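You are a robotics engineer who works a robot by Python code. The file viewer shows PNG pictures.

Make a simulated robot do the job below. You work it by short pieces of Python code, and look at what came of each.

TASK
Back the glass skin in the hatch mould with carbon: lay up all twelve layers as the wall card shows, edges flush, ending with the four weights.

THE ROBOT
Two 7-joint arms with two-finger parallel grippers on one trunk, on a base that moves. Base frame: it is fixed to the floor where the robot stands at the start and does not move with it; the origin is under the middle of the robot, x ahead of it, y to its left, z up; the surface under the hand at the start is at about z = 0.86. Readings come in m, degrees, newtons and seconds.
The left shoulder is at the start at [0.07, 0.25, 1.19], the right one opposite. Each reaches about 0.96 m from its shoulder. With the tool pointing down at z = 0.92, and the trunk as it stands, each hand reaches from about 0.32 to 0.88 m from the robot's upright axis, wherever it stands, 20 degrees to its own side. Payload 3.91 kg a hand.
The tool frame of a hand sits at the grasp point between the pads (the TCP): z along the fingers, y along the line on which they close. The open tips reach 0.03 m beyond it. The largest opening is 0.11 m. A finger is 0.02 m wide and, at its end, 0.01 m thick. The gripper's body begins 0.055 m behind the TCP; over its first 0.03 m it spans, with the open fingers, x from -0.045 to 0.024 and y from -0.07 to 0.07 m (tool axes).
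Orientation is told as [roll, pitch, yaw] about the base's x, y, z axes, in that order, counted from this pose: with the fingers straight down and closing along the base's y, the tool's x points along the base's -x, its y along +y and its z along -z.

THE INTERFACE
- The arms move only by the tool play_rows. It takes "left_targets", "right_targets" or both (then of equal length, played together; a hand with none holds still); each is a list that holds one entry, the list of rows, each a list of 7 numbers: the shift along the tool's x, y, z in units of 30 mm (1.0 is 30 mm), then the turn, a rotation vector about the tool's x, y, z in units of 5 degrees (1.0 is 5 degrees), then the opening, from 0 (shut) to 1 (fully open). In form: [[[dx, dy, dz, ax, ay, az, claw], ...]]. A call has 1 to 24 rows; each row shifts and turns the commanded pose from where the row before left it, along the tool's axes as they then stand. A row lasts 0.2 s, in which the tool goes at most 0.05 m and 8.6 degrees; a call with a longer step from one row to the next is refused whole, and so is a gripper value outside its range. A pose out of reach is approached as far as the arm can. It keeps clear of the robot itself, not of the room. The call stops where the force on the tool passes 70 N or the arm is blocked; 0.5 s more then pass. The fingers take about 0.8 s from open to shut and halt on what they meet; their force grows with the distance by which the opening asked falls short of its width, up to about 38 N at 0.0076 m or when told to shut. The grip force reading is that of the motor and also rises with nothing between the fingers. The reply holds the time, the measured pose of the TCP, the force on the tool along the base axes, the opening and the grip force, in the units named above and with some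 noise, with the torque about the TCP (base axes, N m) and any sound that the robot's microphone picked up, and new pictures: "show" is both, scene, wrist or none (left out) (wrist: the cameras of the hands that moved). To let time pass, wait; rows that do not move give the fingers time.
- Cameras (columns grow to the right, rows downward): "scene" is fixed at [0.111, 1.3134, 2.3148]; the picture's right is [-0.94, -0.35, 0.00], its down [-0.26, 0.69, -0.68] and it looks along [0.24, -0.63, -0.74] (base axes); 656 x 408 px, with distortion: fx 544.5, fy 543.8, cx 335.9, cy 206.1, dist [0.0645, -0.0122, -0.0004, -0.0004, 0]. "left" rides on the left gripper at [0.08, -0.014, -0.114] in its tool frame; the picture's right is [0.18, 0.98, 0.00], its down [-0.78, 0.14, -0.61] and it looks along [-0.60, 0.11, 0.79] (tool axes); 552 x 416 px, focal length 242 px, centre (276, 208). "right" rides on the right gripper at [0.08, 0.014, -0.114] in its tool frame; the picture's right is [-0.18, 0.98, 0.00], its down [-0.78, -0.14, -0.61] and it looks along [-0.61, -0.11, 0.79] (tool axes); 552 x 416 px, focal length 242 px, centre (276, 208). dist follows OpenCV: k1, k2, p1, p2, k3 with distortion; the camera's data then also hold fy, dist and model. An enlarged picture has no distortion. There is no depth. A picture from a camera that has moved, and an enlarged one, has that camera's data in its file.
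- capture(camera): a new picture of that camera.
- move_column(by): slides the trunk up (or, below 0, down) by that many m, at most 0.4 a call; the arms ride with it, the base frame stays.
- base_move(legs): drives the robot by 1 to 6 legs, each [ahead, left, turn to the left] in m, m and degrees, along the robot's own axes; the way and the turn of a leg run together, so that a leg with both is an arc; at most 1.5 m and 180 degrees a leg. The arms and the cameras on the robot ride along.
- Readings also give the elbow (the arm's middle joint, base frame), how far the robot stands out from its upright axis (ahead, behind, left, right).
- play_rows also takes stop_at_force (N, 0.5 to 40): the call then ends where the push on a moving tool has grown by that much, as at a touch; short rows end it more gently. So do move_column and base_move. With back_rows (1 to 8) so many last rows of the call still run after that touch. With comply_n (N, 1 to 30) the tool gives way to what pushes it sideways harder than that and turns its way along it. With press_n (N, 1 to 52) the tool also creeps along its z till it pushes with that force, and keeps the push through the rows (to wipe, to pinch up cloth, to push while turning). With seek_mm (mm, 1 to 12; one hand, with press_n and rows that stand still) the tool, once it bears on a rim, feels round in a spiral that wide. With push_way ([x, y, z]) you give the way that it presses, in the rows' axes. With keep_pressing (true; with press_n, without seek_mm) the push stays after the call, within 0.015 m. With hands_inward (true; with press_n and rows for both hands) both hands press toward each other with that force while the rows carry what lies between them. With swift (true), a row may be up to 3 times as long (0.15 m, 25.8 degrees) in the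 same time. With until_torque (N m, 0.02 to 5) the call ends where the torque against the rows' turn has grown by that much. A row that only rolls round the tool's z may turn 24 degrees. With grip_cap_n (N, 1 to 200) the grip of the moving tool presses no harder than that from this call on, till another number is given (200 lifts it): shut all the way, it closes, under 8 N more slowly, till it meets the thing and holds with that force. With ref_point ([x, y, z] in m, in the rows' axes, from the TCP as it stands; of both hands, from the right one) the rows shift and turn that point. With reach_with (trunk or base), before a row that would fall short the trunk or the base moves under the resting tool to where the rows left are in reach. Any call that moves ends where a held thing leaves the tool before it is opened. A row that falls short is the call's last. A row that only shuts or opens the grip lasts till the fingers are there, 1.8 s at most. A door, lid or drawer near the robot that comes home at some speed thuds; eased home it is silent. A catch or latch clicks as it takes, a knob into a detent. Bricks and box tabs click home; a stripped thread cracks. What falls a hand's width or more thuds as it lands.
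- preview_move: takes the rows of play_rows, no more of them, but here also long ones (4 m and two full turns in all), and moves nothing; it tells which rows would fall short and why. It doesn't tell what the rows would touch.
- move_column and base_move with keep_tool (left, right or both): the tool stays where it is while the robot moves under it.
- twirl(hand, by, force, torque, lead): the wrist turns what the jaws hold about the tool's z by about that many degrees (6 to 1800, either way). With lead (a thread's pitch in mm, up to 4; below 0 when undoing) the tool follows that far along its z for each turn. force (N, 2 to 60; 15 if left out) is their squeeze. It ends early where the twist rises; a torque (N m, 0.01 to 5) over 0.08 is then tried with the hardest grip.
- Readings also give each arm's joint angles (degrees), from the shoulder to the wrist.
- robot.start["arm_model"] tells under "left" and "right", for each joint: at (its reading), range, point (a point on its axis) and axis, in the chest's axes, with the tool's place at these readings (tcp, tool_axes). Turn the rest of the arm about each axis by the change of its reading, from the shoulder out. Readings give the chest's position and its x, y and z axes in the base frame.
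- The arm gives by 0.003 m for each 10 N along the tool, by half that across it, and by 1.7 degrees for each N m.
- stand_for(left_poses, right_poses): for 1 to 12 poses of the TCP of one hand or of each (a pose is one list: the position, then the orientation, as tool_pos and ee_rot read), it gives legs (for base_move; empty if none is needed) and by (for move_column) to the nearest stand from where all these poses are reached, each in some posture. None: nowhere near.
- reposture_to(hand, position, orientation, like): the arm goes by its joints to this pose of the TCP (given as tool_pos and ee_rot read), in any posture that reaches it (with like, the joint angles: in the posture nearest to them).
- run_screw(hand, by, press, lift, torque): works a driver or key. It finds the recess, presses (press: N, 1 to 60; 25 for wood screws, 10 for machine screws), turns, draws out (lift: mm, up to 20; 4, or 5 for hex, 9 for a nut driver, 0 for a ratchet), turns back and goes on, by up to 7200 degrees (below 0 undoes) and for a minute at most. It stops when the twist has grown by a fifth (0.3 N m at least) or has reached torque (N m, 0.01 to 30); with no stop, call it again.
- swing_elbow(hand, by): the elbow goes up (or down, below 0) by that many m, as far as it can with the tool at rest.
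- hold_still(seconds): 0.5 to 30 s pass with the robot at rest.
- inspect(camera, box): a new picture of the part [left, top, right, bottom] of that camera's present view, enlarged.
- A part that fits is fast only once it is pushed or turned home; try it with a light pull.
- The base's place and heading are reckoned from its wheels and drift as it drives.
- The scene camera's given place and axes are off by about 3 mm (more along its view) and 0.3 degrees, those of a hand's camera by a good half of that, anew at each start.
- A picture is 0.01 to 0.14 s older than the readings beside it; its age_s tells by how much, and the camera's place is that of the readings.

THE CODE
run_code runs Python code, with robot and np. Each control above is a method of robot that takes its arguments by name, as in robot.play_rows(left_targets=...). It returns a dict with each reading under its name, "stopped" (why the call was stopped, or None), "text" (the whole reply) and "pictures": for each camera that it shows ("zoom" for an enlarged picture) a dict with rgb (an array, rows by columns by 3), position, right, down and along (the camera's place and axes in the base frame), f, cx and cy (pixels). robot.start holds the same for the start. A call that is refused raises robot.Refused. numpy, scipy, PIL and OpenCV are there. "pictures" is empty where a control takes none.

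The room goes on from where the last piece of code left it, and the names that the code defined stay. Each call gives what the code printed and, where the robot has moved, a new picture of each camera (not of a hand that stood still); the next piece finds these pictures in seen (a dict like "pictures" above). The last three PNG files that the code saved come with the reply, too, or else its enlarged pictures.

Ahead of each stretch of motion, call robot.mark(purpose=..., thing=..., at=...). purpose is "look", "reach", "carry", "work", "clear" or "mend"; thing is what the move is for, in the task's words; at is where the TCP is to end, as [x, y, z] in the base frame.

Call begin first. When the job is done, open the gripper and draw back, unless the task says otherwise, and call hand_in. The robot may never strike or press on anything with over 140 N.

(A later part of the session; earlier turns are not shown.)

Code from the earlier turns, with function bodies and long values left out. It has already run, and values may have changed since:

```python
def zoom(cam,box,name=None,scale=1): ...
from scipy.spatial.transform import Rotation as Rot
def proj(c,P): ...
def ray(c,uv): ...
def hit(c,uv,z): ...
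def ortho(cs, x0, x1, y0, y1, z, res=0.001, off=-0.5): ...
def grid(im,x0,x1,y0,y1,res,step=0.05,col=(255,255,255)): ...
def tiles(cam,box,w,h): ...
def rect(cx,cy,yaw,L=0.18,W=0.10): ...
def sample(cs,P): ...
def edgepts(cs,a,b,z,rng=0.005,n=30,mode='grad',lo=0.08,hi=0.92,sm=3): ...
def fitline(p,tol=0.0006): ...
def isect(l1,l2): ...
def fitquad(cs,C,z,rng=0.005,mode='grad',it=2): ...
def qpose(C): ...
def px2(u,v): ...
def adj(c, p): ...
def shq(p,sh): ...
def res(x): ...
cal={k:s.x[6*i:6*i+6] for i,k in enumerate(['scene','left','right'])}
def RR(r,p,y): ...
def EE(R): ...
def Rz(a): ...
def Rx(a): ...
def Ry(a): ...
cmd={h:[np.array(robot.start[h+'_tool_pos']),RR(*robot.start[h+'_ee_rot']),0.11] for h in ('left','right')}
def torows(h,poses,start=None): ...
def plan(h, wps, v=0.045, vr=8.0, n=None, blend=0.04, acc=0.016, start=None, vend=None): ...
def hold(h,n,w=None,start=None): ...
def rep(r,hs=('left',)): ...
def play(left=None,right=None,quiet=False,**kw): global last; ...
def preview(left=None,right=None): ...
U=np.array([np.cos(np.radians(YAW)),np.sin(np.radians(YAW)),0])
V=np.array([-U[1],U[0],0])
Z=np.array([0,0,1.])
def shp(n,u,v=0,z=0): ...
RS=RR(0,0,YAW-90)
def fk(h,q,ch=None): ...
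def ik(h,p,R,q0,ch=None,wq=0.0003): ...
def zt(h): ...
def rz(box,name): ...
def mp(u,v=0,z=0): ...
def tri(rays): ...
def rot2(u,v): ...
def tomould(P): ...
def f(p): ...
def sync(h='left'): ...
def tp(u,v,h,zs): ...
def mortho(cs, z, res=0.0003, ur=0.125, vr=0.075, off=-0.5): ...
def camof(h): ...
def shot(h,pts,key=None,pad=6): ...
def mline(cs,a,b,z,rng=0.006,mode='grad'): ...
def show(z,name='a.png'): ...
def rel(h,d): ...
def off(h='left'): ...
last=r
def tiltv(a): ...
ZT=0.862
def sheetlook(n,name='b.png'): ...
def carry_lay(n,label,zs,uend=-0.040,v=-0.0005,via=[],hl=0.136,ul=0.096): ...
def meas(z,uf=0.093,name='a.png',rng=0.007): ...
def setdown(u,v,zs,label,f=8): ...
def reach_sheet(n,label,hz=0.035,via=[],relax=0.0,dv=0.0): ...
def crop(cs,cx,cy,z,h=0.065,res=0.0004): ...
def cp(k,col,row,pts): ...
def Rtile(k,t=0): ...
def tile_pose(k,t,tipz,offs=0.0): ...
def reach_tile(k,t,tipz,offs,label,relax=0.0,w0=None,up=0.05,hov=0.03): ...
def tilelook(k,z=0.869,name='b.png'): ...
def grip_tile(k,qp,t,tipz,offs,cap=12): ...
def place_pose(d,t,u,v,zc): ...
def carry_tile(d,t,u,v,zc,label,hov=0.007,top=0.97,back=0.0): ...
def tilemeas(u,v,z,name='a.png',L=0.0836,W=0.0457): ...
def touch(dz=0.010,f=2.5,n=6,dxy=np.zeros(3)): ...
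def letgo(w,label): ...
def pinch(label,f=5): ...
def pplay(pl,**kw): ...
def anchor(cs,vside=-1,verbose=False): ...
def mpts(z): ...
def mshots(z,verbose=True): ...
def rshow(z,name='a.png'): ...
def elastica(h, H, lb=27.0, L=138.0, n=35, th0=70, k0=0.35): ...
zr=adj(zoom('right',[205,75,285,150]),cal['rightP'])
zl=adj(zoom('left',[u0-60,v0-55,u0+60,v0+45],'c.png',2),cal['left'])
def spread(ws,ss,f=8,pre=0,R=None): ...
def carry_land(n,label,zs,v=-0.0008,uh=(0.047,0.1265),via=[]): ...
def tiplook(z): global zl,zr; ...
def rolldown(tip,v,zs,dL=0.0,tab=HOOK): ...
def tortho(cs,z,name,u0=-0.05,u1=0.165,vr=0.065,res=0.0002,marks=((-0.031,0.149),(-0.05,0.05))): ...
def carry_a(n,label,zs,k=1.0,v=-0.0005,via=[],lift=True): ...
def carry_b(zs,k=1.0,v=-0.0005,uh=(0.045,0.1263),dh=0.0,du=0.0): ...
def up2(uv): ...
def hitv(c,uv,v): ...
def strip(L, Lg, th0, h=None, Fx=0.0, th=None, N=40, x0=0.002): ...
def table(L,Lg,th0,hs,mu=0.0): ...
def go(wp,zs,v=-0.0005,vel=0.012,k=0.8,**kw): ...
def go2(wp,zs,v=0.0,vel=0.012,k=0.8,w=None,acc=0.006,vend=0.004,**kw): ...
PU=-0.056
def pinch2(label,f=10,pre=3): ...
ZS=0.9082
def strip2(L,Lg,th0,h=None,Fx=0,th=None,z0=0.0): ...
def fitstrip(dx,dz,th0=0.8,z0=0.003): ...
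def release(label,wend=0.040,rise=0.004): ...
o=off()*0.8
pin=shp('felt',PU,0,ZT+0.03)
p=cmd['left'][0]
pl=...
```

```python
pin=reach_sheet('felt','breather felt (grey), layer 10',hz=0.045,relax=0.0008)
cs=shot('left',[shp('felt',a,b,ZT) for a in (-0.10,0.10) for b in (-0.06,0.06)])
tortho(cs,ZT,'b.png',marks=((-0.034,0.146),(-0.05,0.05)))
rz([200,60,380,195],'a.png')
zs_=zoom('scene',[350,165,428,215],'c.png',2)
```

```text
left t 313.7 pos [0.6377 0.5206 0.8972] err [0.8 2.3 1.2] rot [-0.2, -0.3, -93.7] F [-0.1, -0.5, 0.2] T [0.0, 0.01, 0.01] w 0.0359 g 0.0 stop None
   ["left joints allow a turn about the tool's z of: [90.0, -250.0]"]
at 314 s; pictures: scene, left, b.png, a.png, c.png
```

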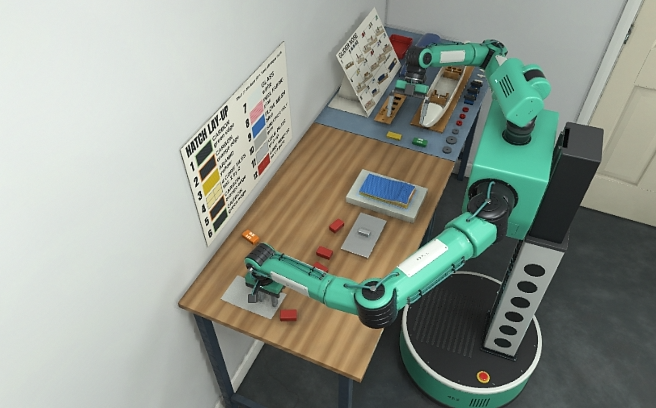

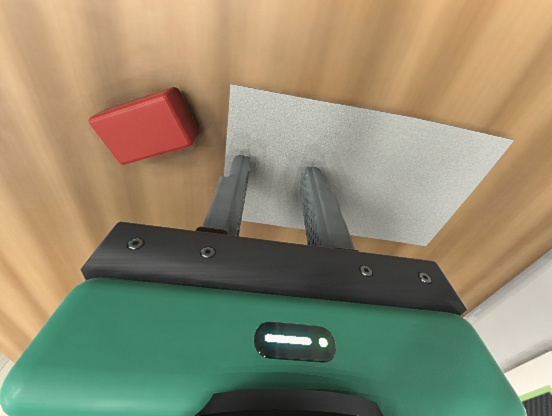

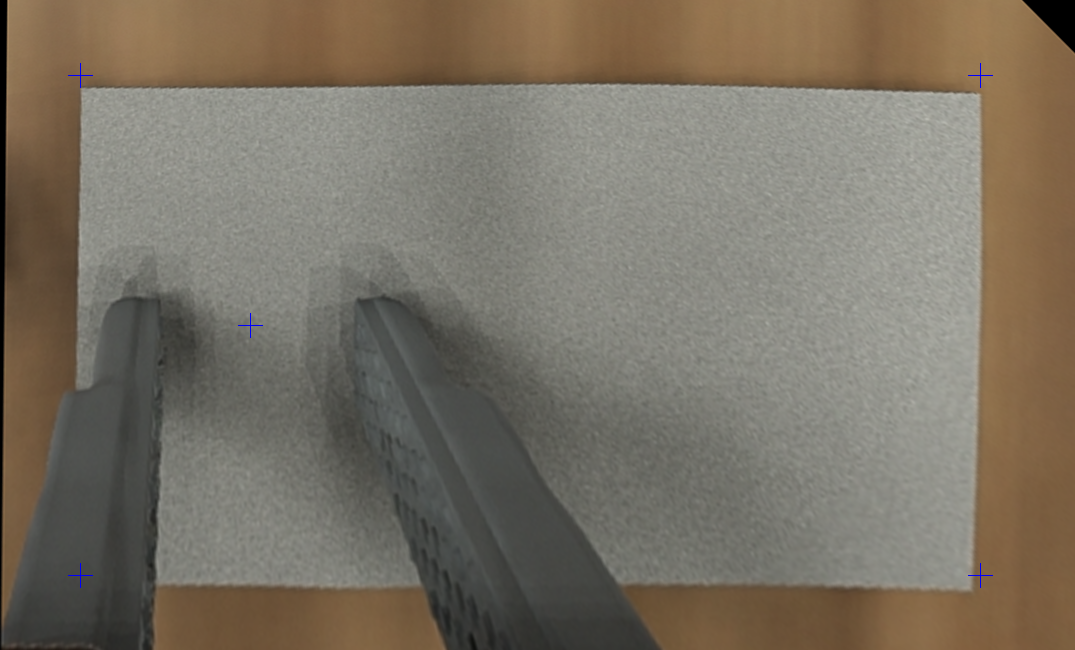

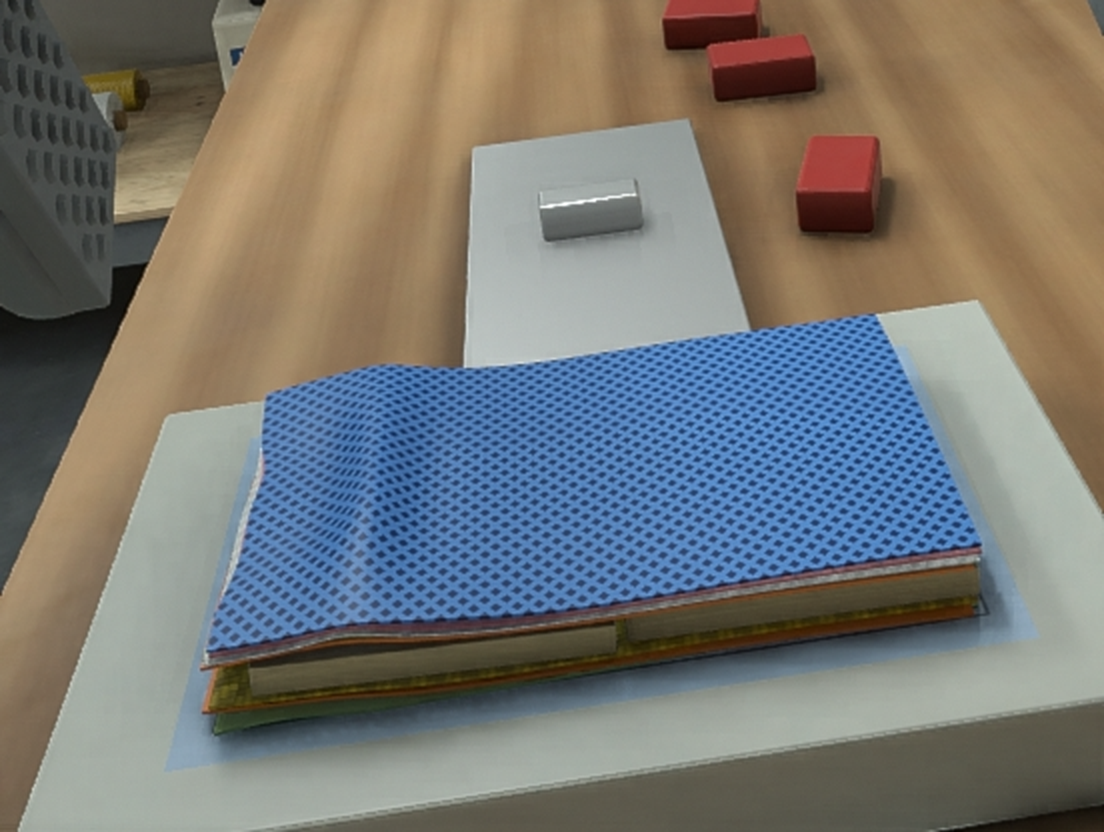

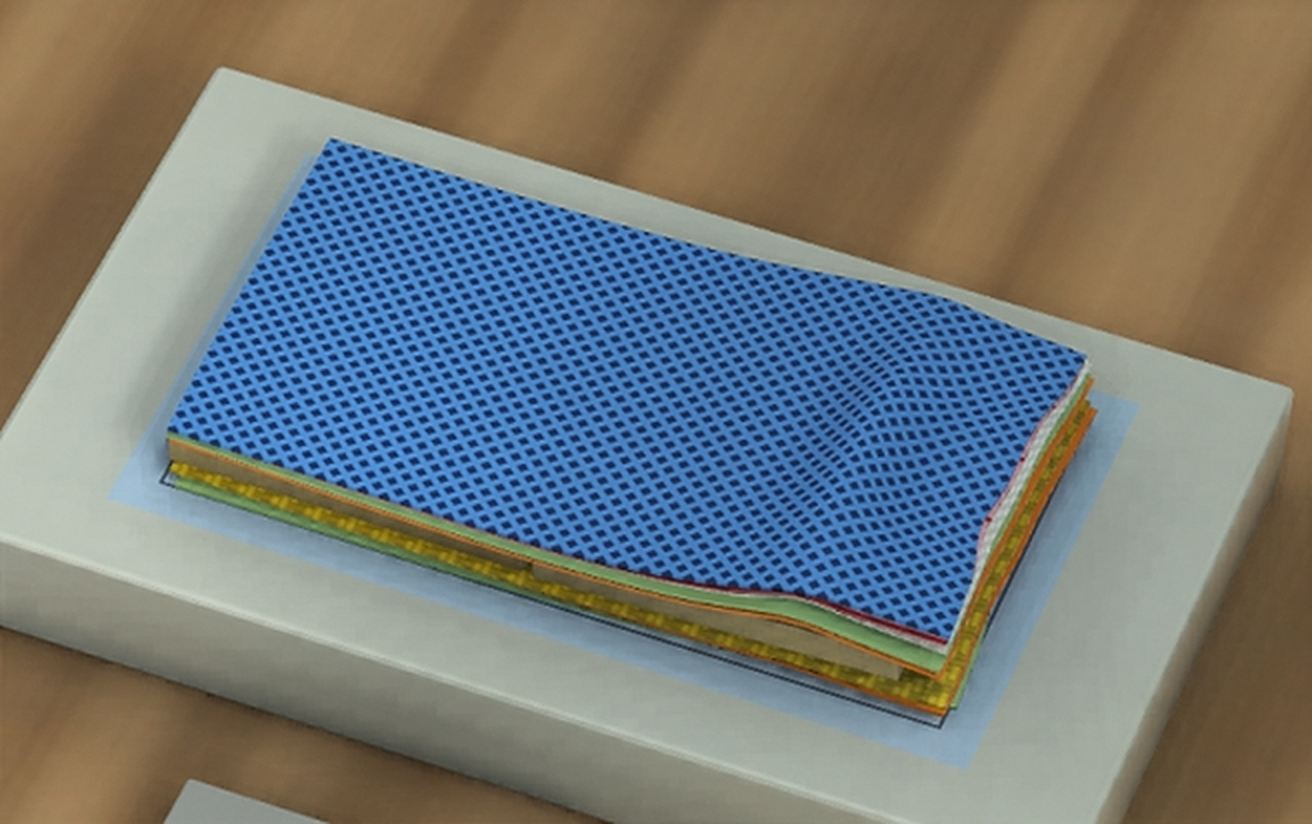

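```python
p,R,w=cmd['left'];p=p.copy()-V*0.0015
robot.mark(purpose='work',thing='breather felt (grey), layer 10: pinch up',at=(p-Z*0.004).tolist())
pl=[(p,R,w)]*4+[(p+U*1e-4*(i%2),R,x) for i,x in enumerate(np.r_[np.linspace(w,0,6)[1:],0,0])]
r=pplay(pl,press_n=10,grip_cap_n=200)
cs=shot('left',[shp('felt',a,b,ZT) for a in (-0.11,0.09) for b in (-0.06,0.06)])
tortho(cs,ZT,'a.png',marks=((-0.018,0.13),(-0.05,0.05)))
```

```text
left t 317.1 pos [0.6392 0.5173 0.8915] err [ 2.4  0.5 -4.5] rot [0.0, -0.4, -93.5] F [-1.2, -1.0, 9.6] T [0.01, 0.02, -0.01] w 0.0026 g 31.5 stop None
   ["left joints allow a turn about the tool's z of: [90.0, -250.0]"]
at 317 s; pictures: scene, left, a.png
```

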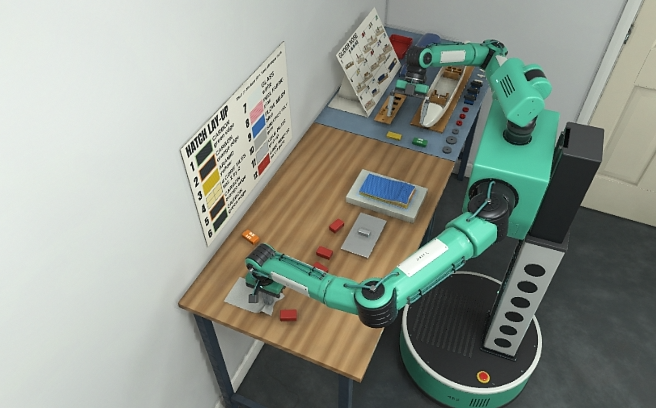

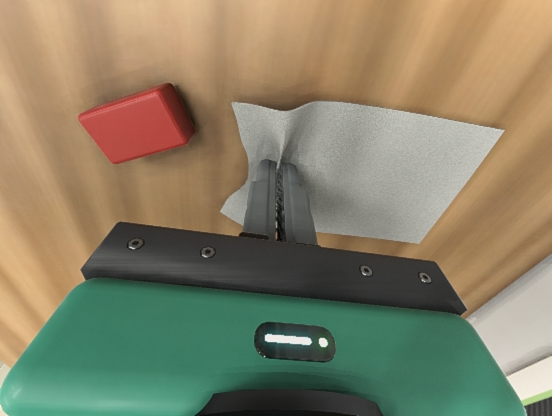

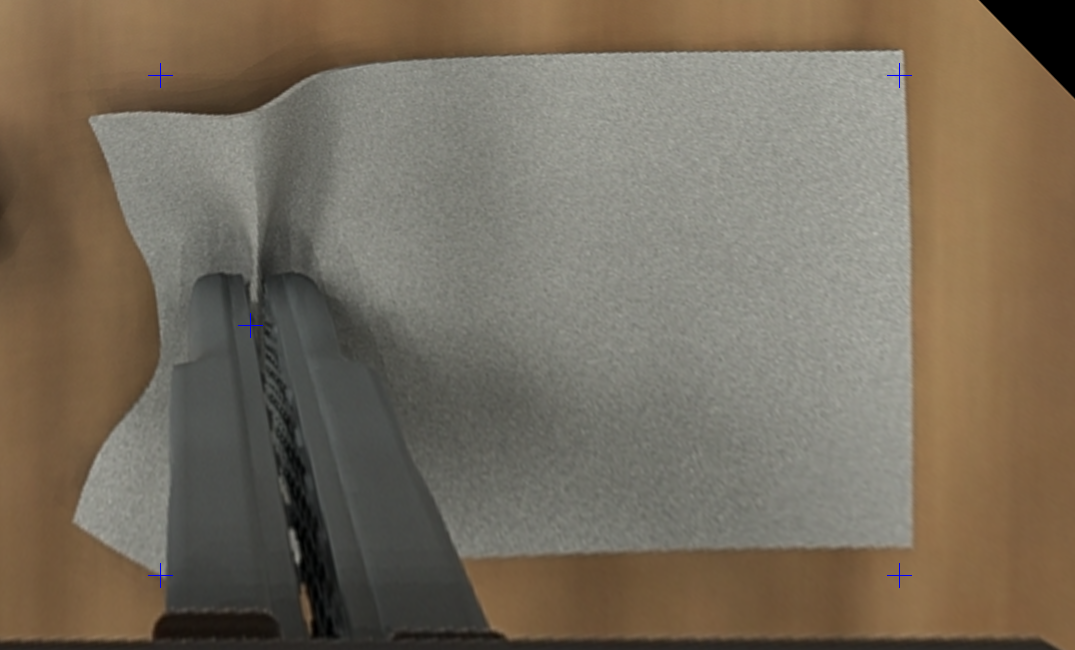

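```python
ZS=0.9093
robot.mark(purpose='carry',thing='breather felt (grey), layer 10',at=tp(-0.045,-0.002,0.011,ZS).tolist())
p=cmd['left'][0].copy()
pre=[(p+Z*dz,RS,0.0) for dz in (0.002,0.005)]
a=pre+plan('left',[(np.r_[(p+U*0.04-V*0.03)[:2],ZS+0.183],RS,0),(tp(0.094,-0.002,0.143,ZS),RS,0)],v=0.045,acc=0.012,blend=0.07,vend=0.008,start=pre[-1],n=22)
print(len(a),max(np.linalg.norm(a[i+1][0]-a[i][0]) for i in range(len(a)-1)))
r=play(left=a)
tiplook(ZS+0.0005)
zr2=adj(rz([170,20,400,195],'a.png'),cal['rightP']);zr2['position']=zr['position']
```

```text
24 0.043439691215531914
left t 323.0 pos [ 0.52   -0.0476  1.0826] err [-0.1  1.8  0.3] rot [-0.3, 0.0, -93.6] F [-0.2, 0.8, 0.0] T [-0.05, -0.05, 0.01] w 0.0025 g 31.7 stop None
   ["left joints allow a turn about the tool's z of: [160.0, -180.0]"]
anchor [array([-129.6, -129.6,    1. ]), array([128.8, 129.7,   0.5])] [60.8 60.6  1. ] 0.4 0.7
anchor [array([-130. , -129.7,    1. ]), array([129.2, 129.2,   1. ])] [-59.  -59.6   0.7] -0.3 0.7
at 323 s; pictures: scene, left, b.png, c.png, a.png
```

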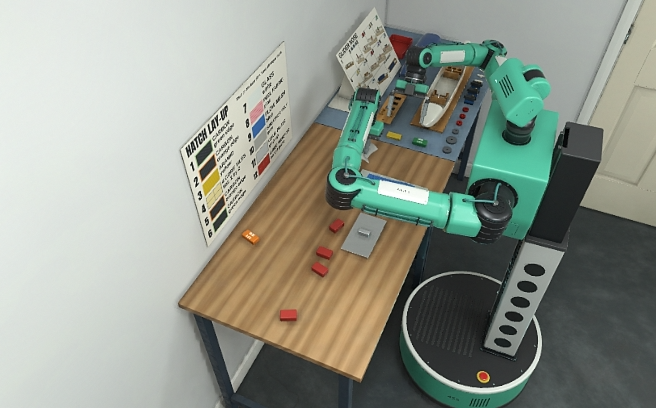

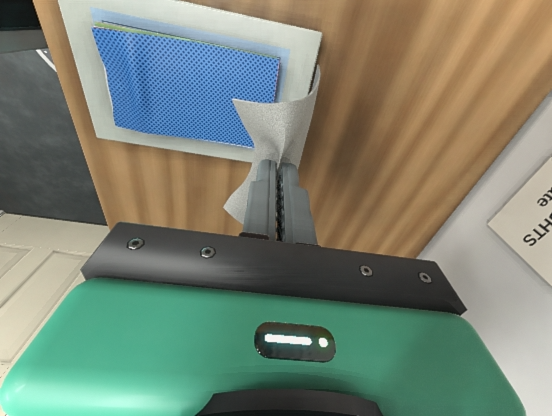

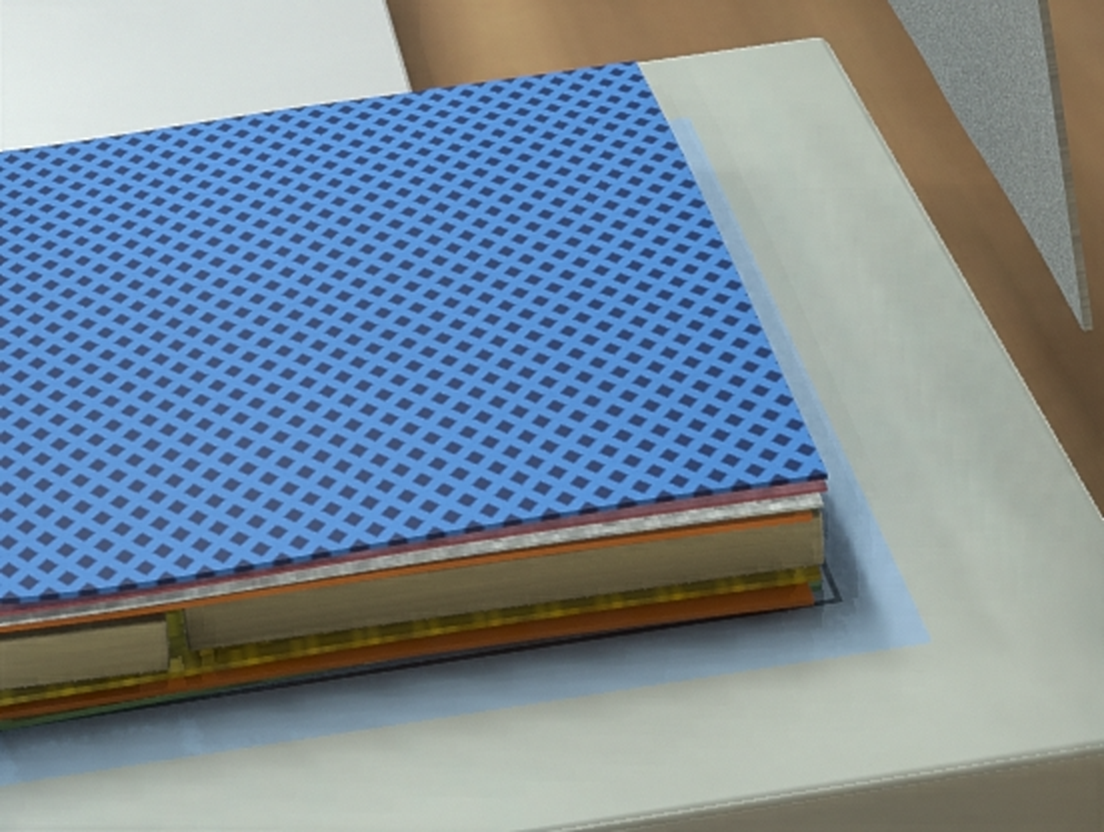

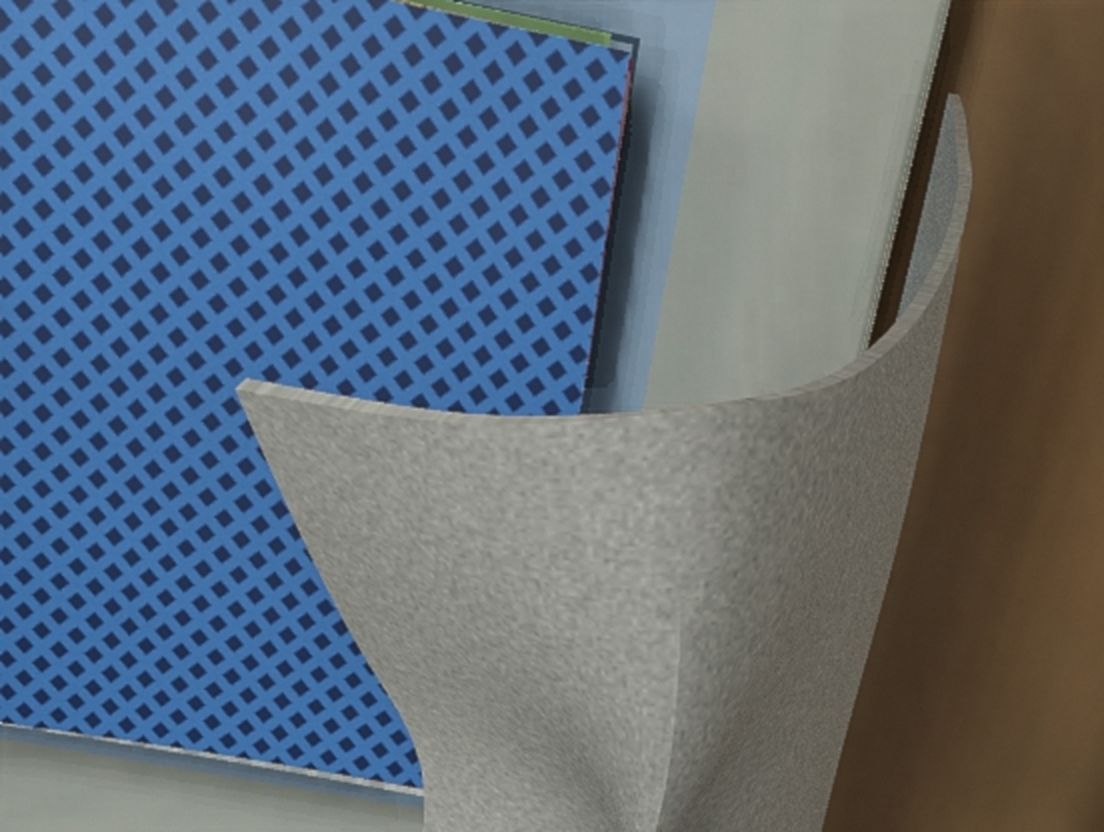

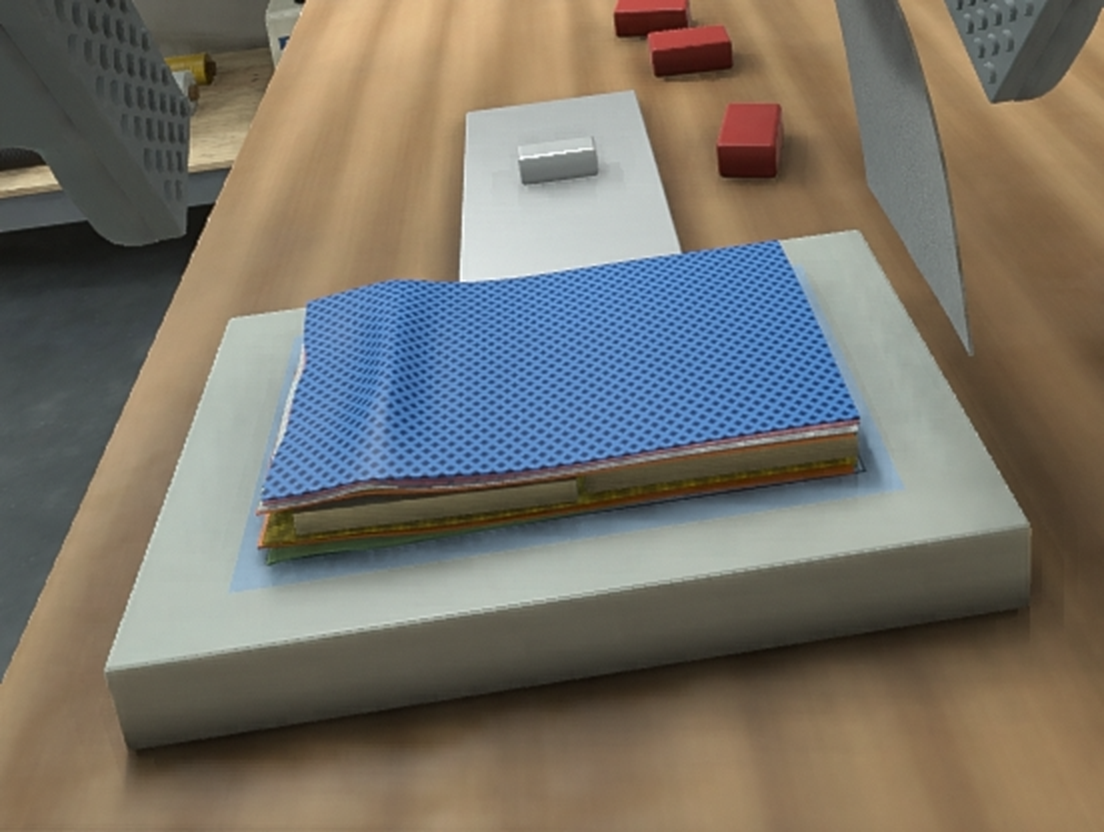

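```python
P,e=tri([(zl,(953/2,95/2)),(zr2,up2((871,188)))]);print(tomould(P),e)
vv=tomould(P)[1]
print(tomould(hitv(zr2,up2((971,355)),vv-0.1)),tomould(hitv(zr2,up2((871,188)),vv)))
P,e=tri([(zl,(629/2,52/2)),(zr2,up2((778,240)))]);print('mesh corner',tomould(P),e)
t0=tomould(np.array(last['left_tool_pos']));print('TCP',t0)
```

```text
[0.1275 0.0548 0.9234] [np.float64(0.6), np.float64(0.6)]
[ 0.1266 -0.0452  0.9223] [0.1281 0.0548 0.9235]
mesh corner [0.0893 0.0509 0.9089] [np.float64(0.4), np.float64(0.4)]
TCP [ 0.0938 -0.0002  1.0826]
at 323 s; pictures: none, as the robot has not moved
```

```python
RF=Rz(-1.0)@RS
print(np.round(Rot.from_matrix(RF@RS.T).as_rotvec(degrees=True),2))
def go3(wp,zs,R,vel=0.012,k=0.8,w=None,**kw):
    o=off()*k
    b=plan('left',[(tp(u,v,h,zs)+o,R,w) for u,v,h in wp],v=vel,acc=0.006,blend=0.006,vend=0.004)
    r=play(left=b,**kw);print('TCP',tomould(np.array(last['left_tool_pos'])))
    return r
PT=[(0.1268,0.018),(0.125,0.040),(0.122,0.0555),(0.118,0.0655),(0.11,0.0795),(0.1,0.092),(0.085,0.105),(0.07,0.1145),(0.045,0.1265)]
vs=[-0.0045,-0.0045,-0.0045,-0.0043,-0.004,-0.0037,-0.0033,-0.003,-0.0025]
r=go3([(0.0908-D,v,h) for (h,D),v in zip(PT,vs)],ZS,RF,vel=0.016,k=0.7)
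meas(ZS+0.0015,0.092,name='b.png')
rz([170,20,400,195],'a.png')
```

```text
[ 0.  0. -1.]
left t 326.3 pos [ 0.3901 -0.041   0.9841] err [-0.6  2.4  0. ] rot [0.0, -0.2, -94.8] F [0.0, 0.3, 0.3] T [0.02, -0.03, 0.01] w 0.0025 g 31.3 stop None
   ["left joints allow a turn about the tool's z of: [180.0, -160.0]"]
TCP [-0.0363 -0.0014  0.9841]
anchor [array([-130.2, -130.2,    1. ]), array([127. , 127.2,   1. ])] [60.3 60.5  0.8] -1.5 0.4
anchor [array([-130. , -129.8,    1. ]), array([129.4, 129.5,   1. ])] [-58.8 -58.8   0.8] -0.2 1.2
TCP [-0.0363 -0.0014  0.9841]
far [89.5 87.6  0.7] left [49.9 50.5  0.8] right [-52.9 -48.    0.5]
far [89.1 88.7  0.7] left [51.9 50.3  0.5] right [-47.4 -50.6   0.5]
at 326 s; pictures: scene, left, b.png, a.png
```

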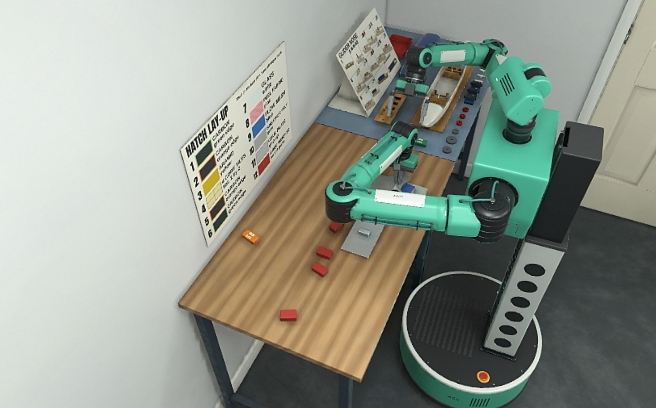

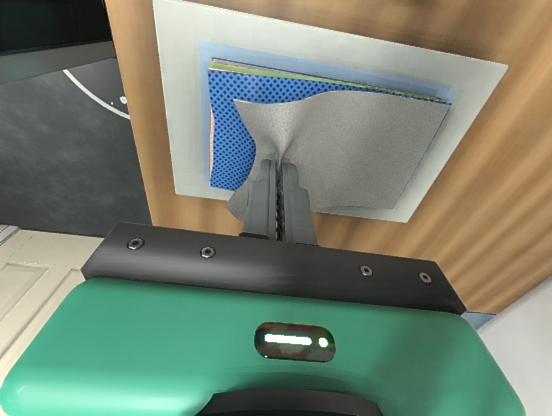

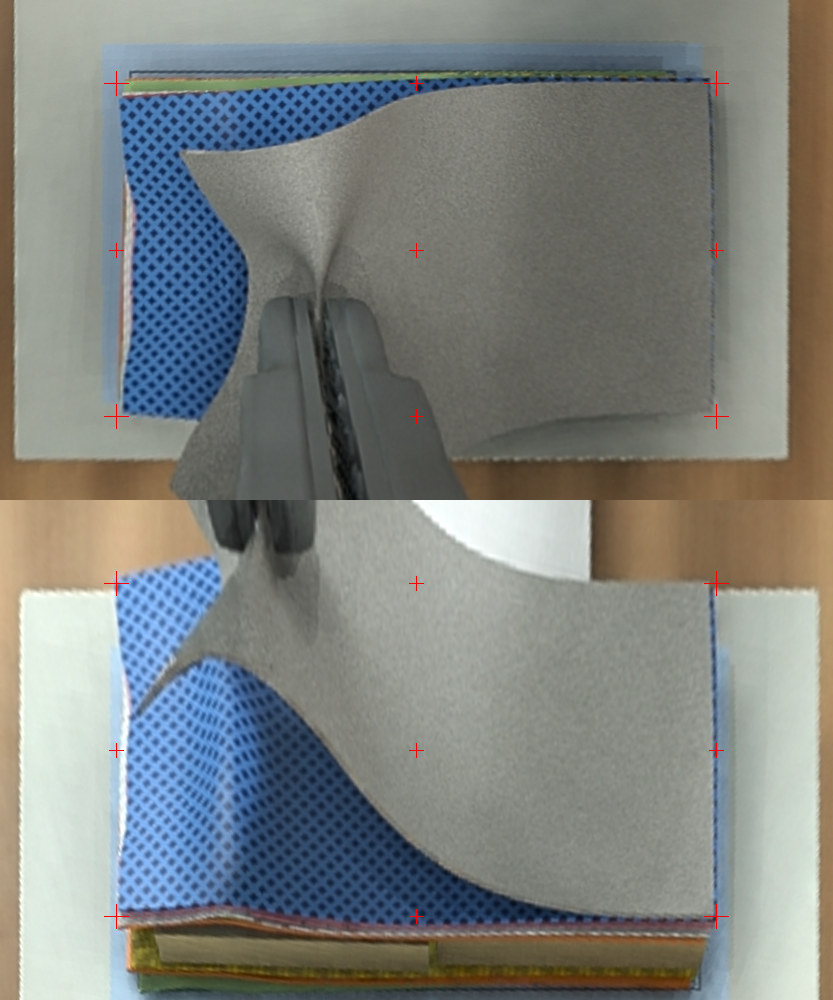

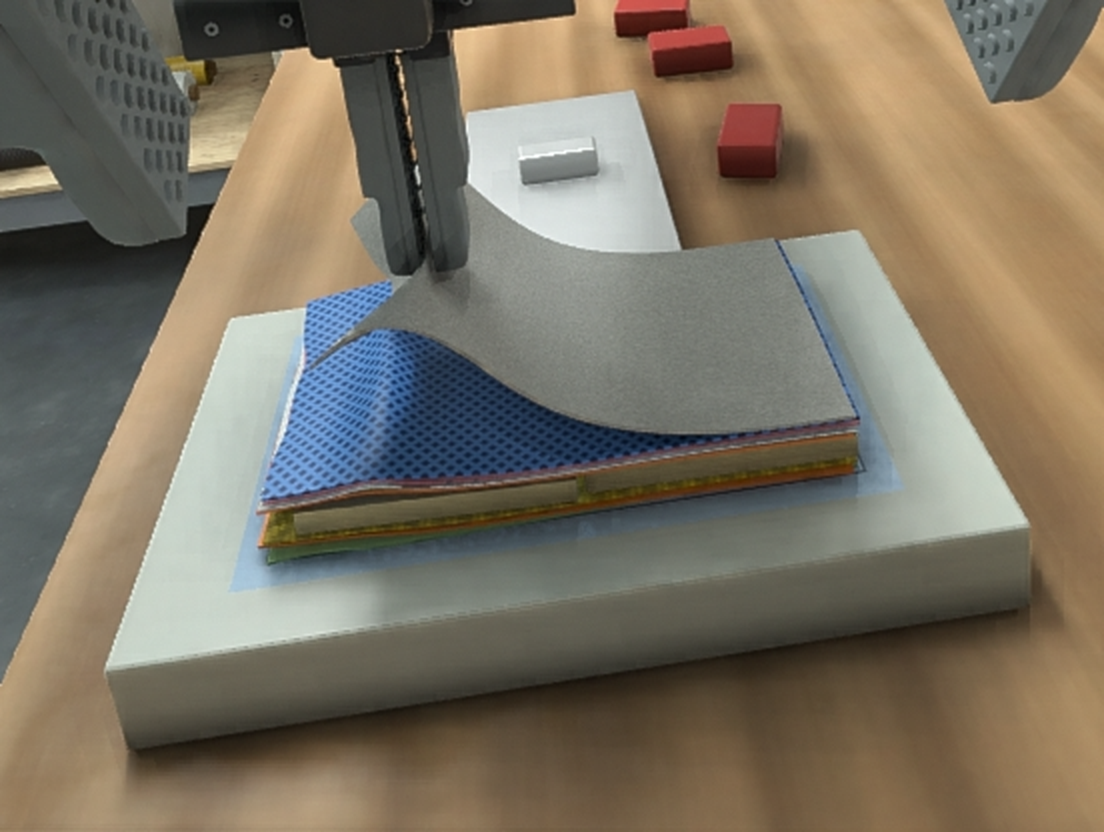

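```python
r=go3([(-0.043,-0.002,0.027),(-0.0452,-0.002,0.019),(-0.0468,-0.002,0.012)],ZS,RF,vel=0.009,k=0.9)
p=cmd['left'][0].copy();w0=last['left_width']
ws=np.linspace(w0,0.04,7)[1:]
pl=[(p-U*((w-w0)/2+0.0003)+Z*0.003*((w-w0)/(0.04-w0)),RF,w) for w in ws]
robot.mark(purpose='clear',thing='breather felt: let the fold open',at=pl[-1][0].tolist())
r=play(left=pl)
meas(ZS+0.0015,0.092,name='b.png')
rz([200,60,380,195],'a.png');rz([290,75,370,155],'c.png')
```

```text
left t 328.1 pos [ 0.3776 -0.0409  0.9514] err [-2.5  2.3  0.1] rot [0.0, -0.2, -94.8] F [-0.1, 0.1, 0.4] T [-0.01, -0.05, 0.04] w 0.0025 g 31.4 stop None
   ["left joints allow a turn about the tool's z of: [180.0, -160.0]"]
TCP [-0.0488 -0.002   0.9514]
left t 329.7 pos [ 0.3603 -0.0401  0.9543] err [-0.8  2.   0. ] rot [-0.2, -0.1, -94.8] F [0.3, -0.6, 0.3] T [0.0, -0.03, -0.03] w 0.04 g 0.1 stop None
   ["left joints allow a turn about the tool's z of: [180.0, -160.0]"]
anchor [array([-130.6, -130.8,    1. ]), array([127.6, 127.8,   1. ])] [59.7 60.2  1. ] -1.5 -0.0
anchor [array([-129.8, -129.8,    1. ]), array([129.5, 129.2,   1. ])] [-59.  -58.7   0.8] -0.2 1.1
TCP [-0.0661 -0.0022  0.9543]
far [91.1 91.4  1. ] left [50.5 50.1  0.9] right [-49.  -49.8   0.6]
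far [91.2 91.3  0.9] left [50.8 50.   1. ] right [-51.4 -49.7   0.7]
at 330 s; pictures: scene, left, b.png, a.png, c.png
```

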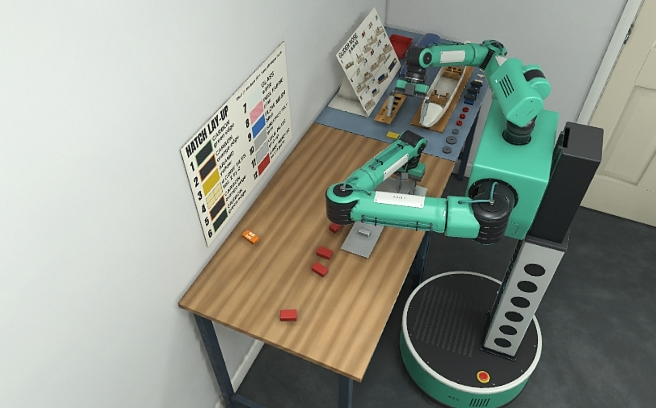

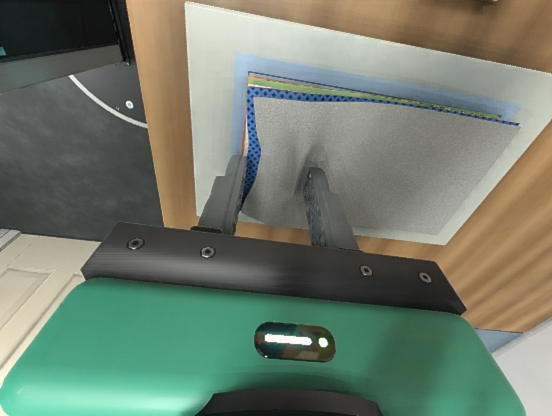

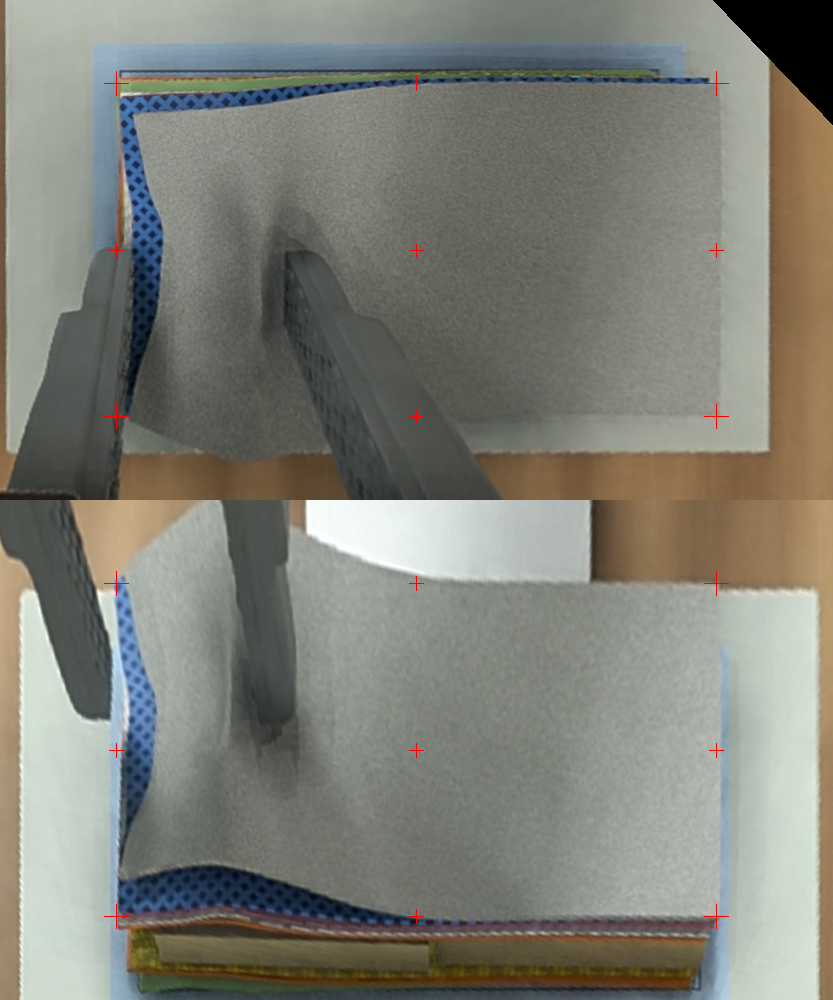

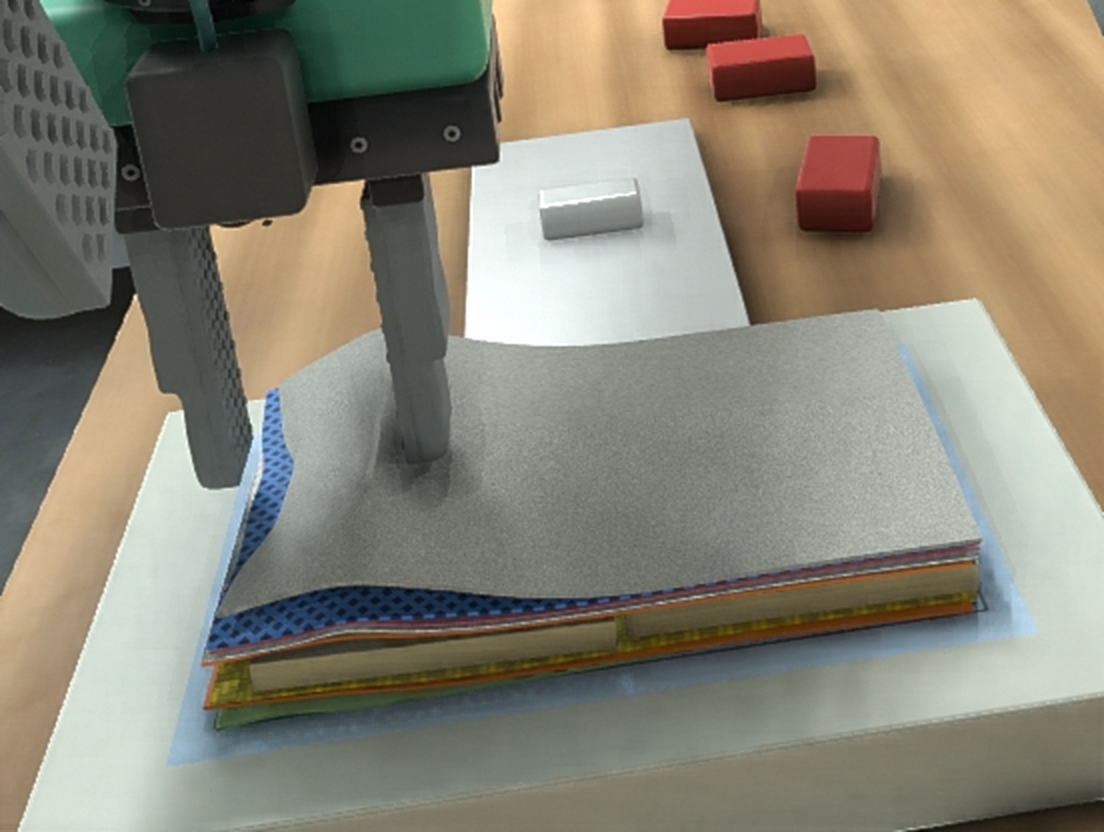

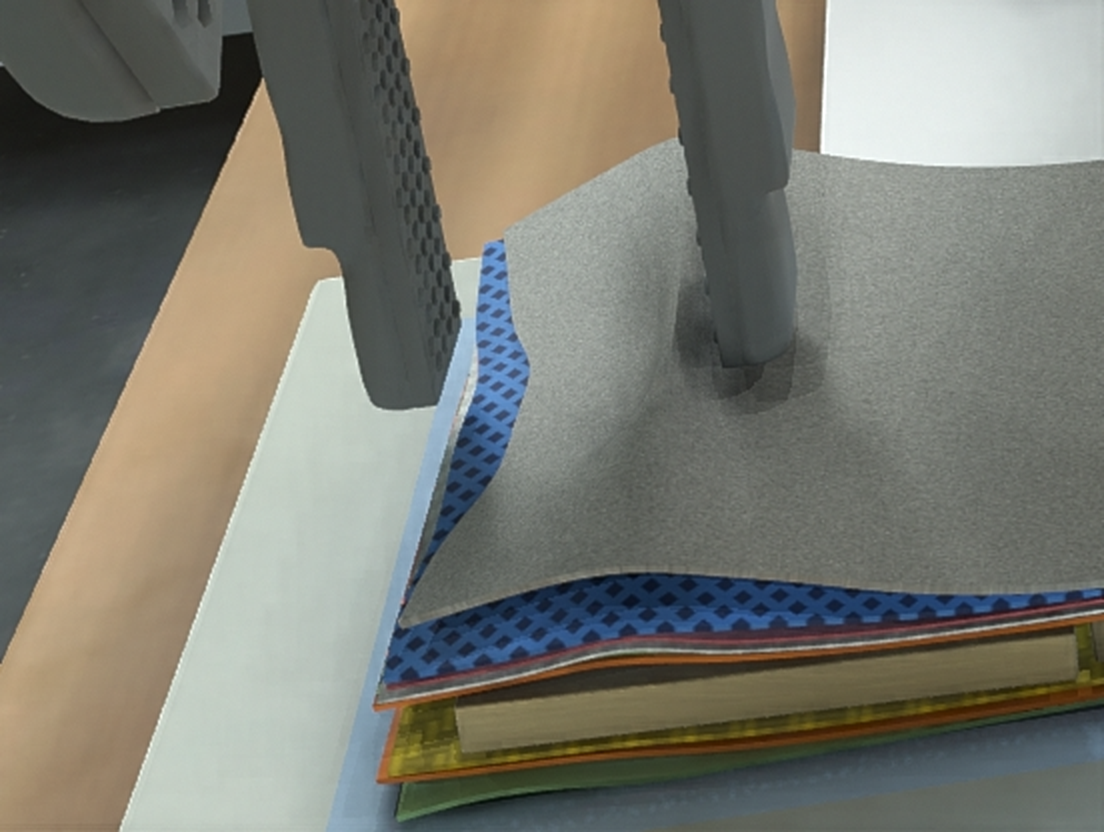

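```python
p=cmd['left'][0].copy();o=off()*0.9
robot.mark(purpose='work',thing='breather felt: press its ridge flat',at=tp(-0.059,0,0.0,ZS).tolist())
pl=plan('left',[(p+Z*0.018+U*0.002,RS,0.036),(tp(-0.0535,0,0.034,ZS)+o,RS,0.0),(tp(-0.053,0,0.023,ZS)+o,RS,0.0),(tp(-0.0562,0,0.010,ZS)+o,RS,0.0),(tp(-0.058,0,0.0,ZS)+o,RS,0.0)],v=0.0065,acc=0.004,blend=0.005,vend=0.0015)
print(len(pl));r=play(left=pl)
meas(ZS+0.0015,0.092,name='b.png')
rz([200,60,380,195],'a.png');rz([290,75,370,155],'c.png')
```

```text
13
left t 332.7 pos [ 0.3704 -0.0388  0.9404] err [1.2 1.3 1.1] rot [-0.2, -0.2, -93.7] F [-0.5, -0.5, 1.8] T [-0.01, 0.03, -0.02] w 0.0002 g 29.4 stop None
   ["left joints allow a turn about the tool's z of: [180.0, -160.0]"]
anchor [array([-130. , -130.2,    1. ]), array([126.9, 127.1,   1. ])] [59.2 59.5  0.8] -1.5 -0.6
anchor [array([-129.9, -129.9,    1. ]), array([129.4, 129.3,   1. ])] [-59.  -58.6   0.7] -0.3 1.2
TCP [-0.0561 -0.0003  0.9404]
far [89.8 90.   1. ] left [50.8 50.4  0.9] right [-48.6 -48.8   0.7]
far [90.4 90.4  1. ] left [50.6 50.6  1. ] right [-51.4 -49.6   0.8]
at 333 s; pictures: scene, left, b.png, a.png, c.png
```

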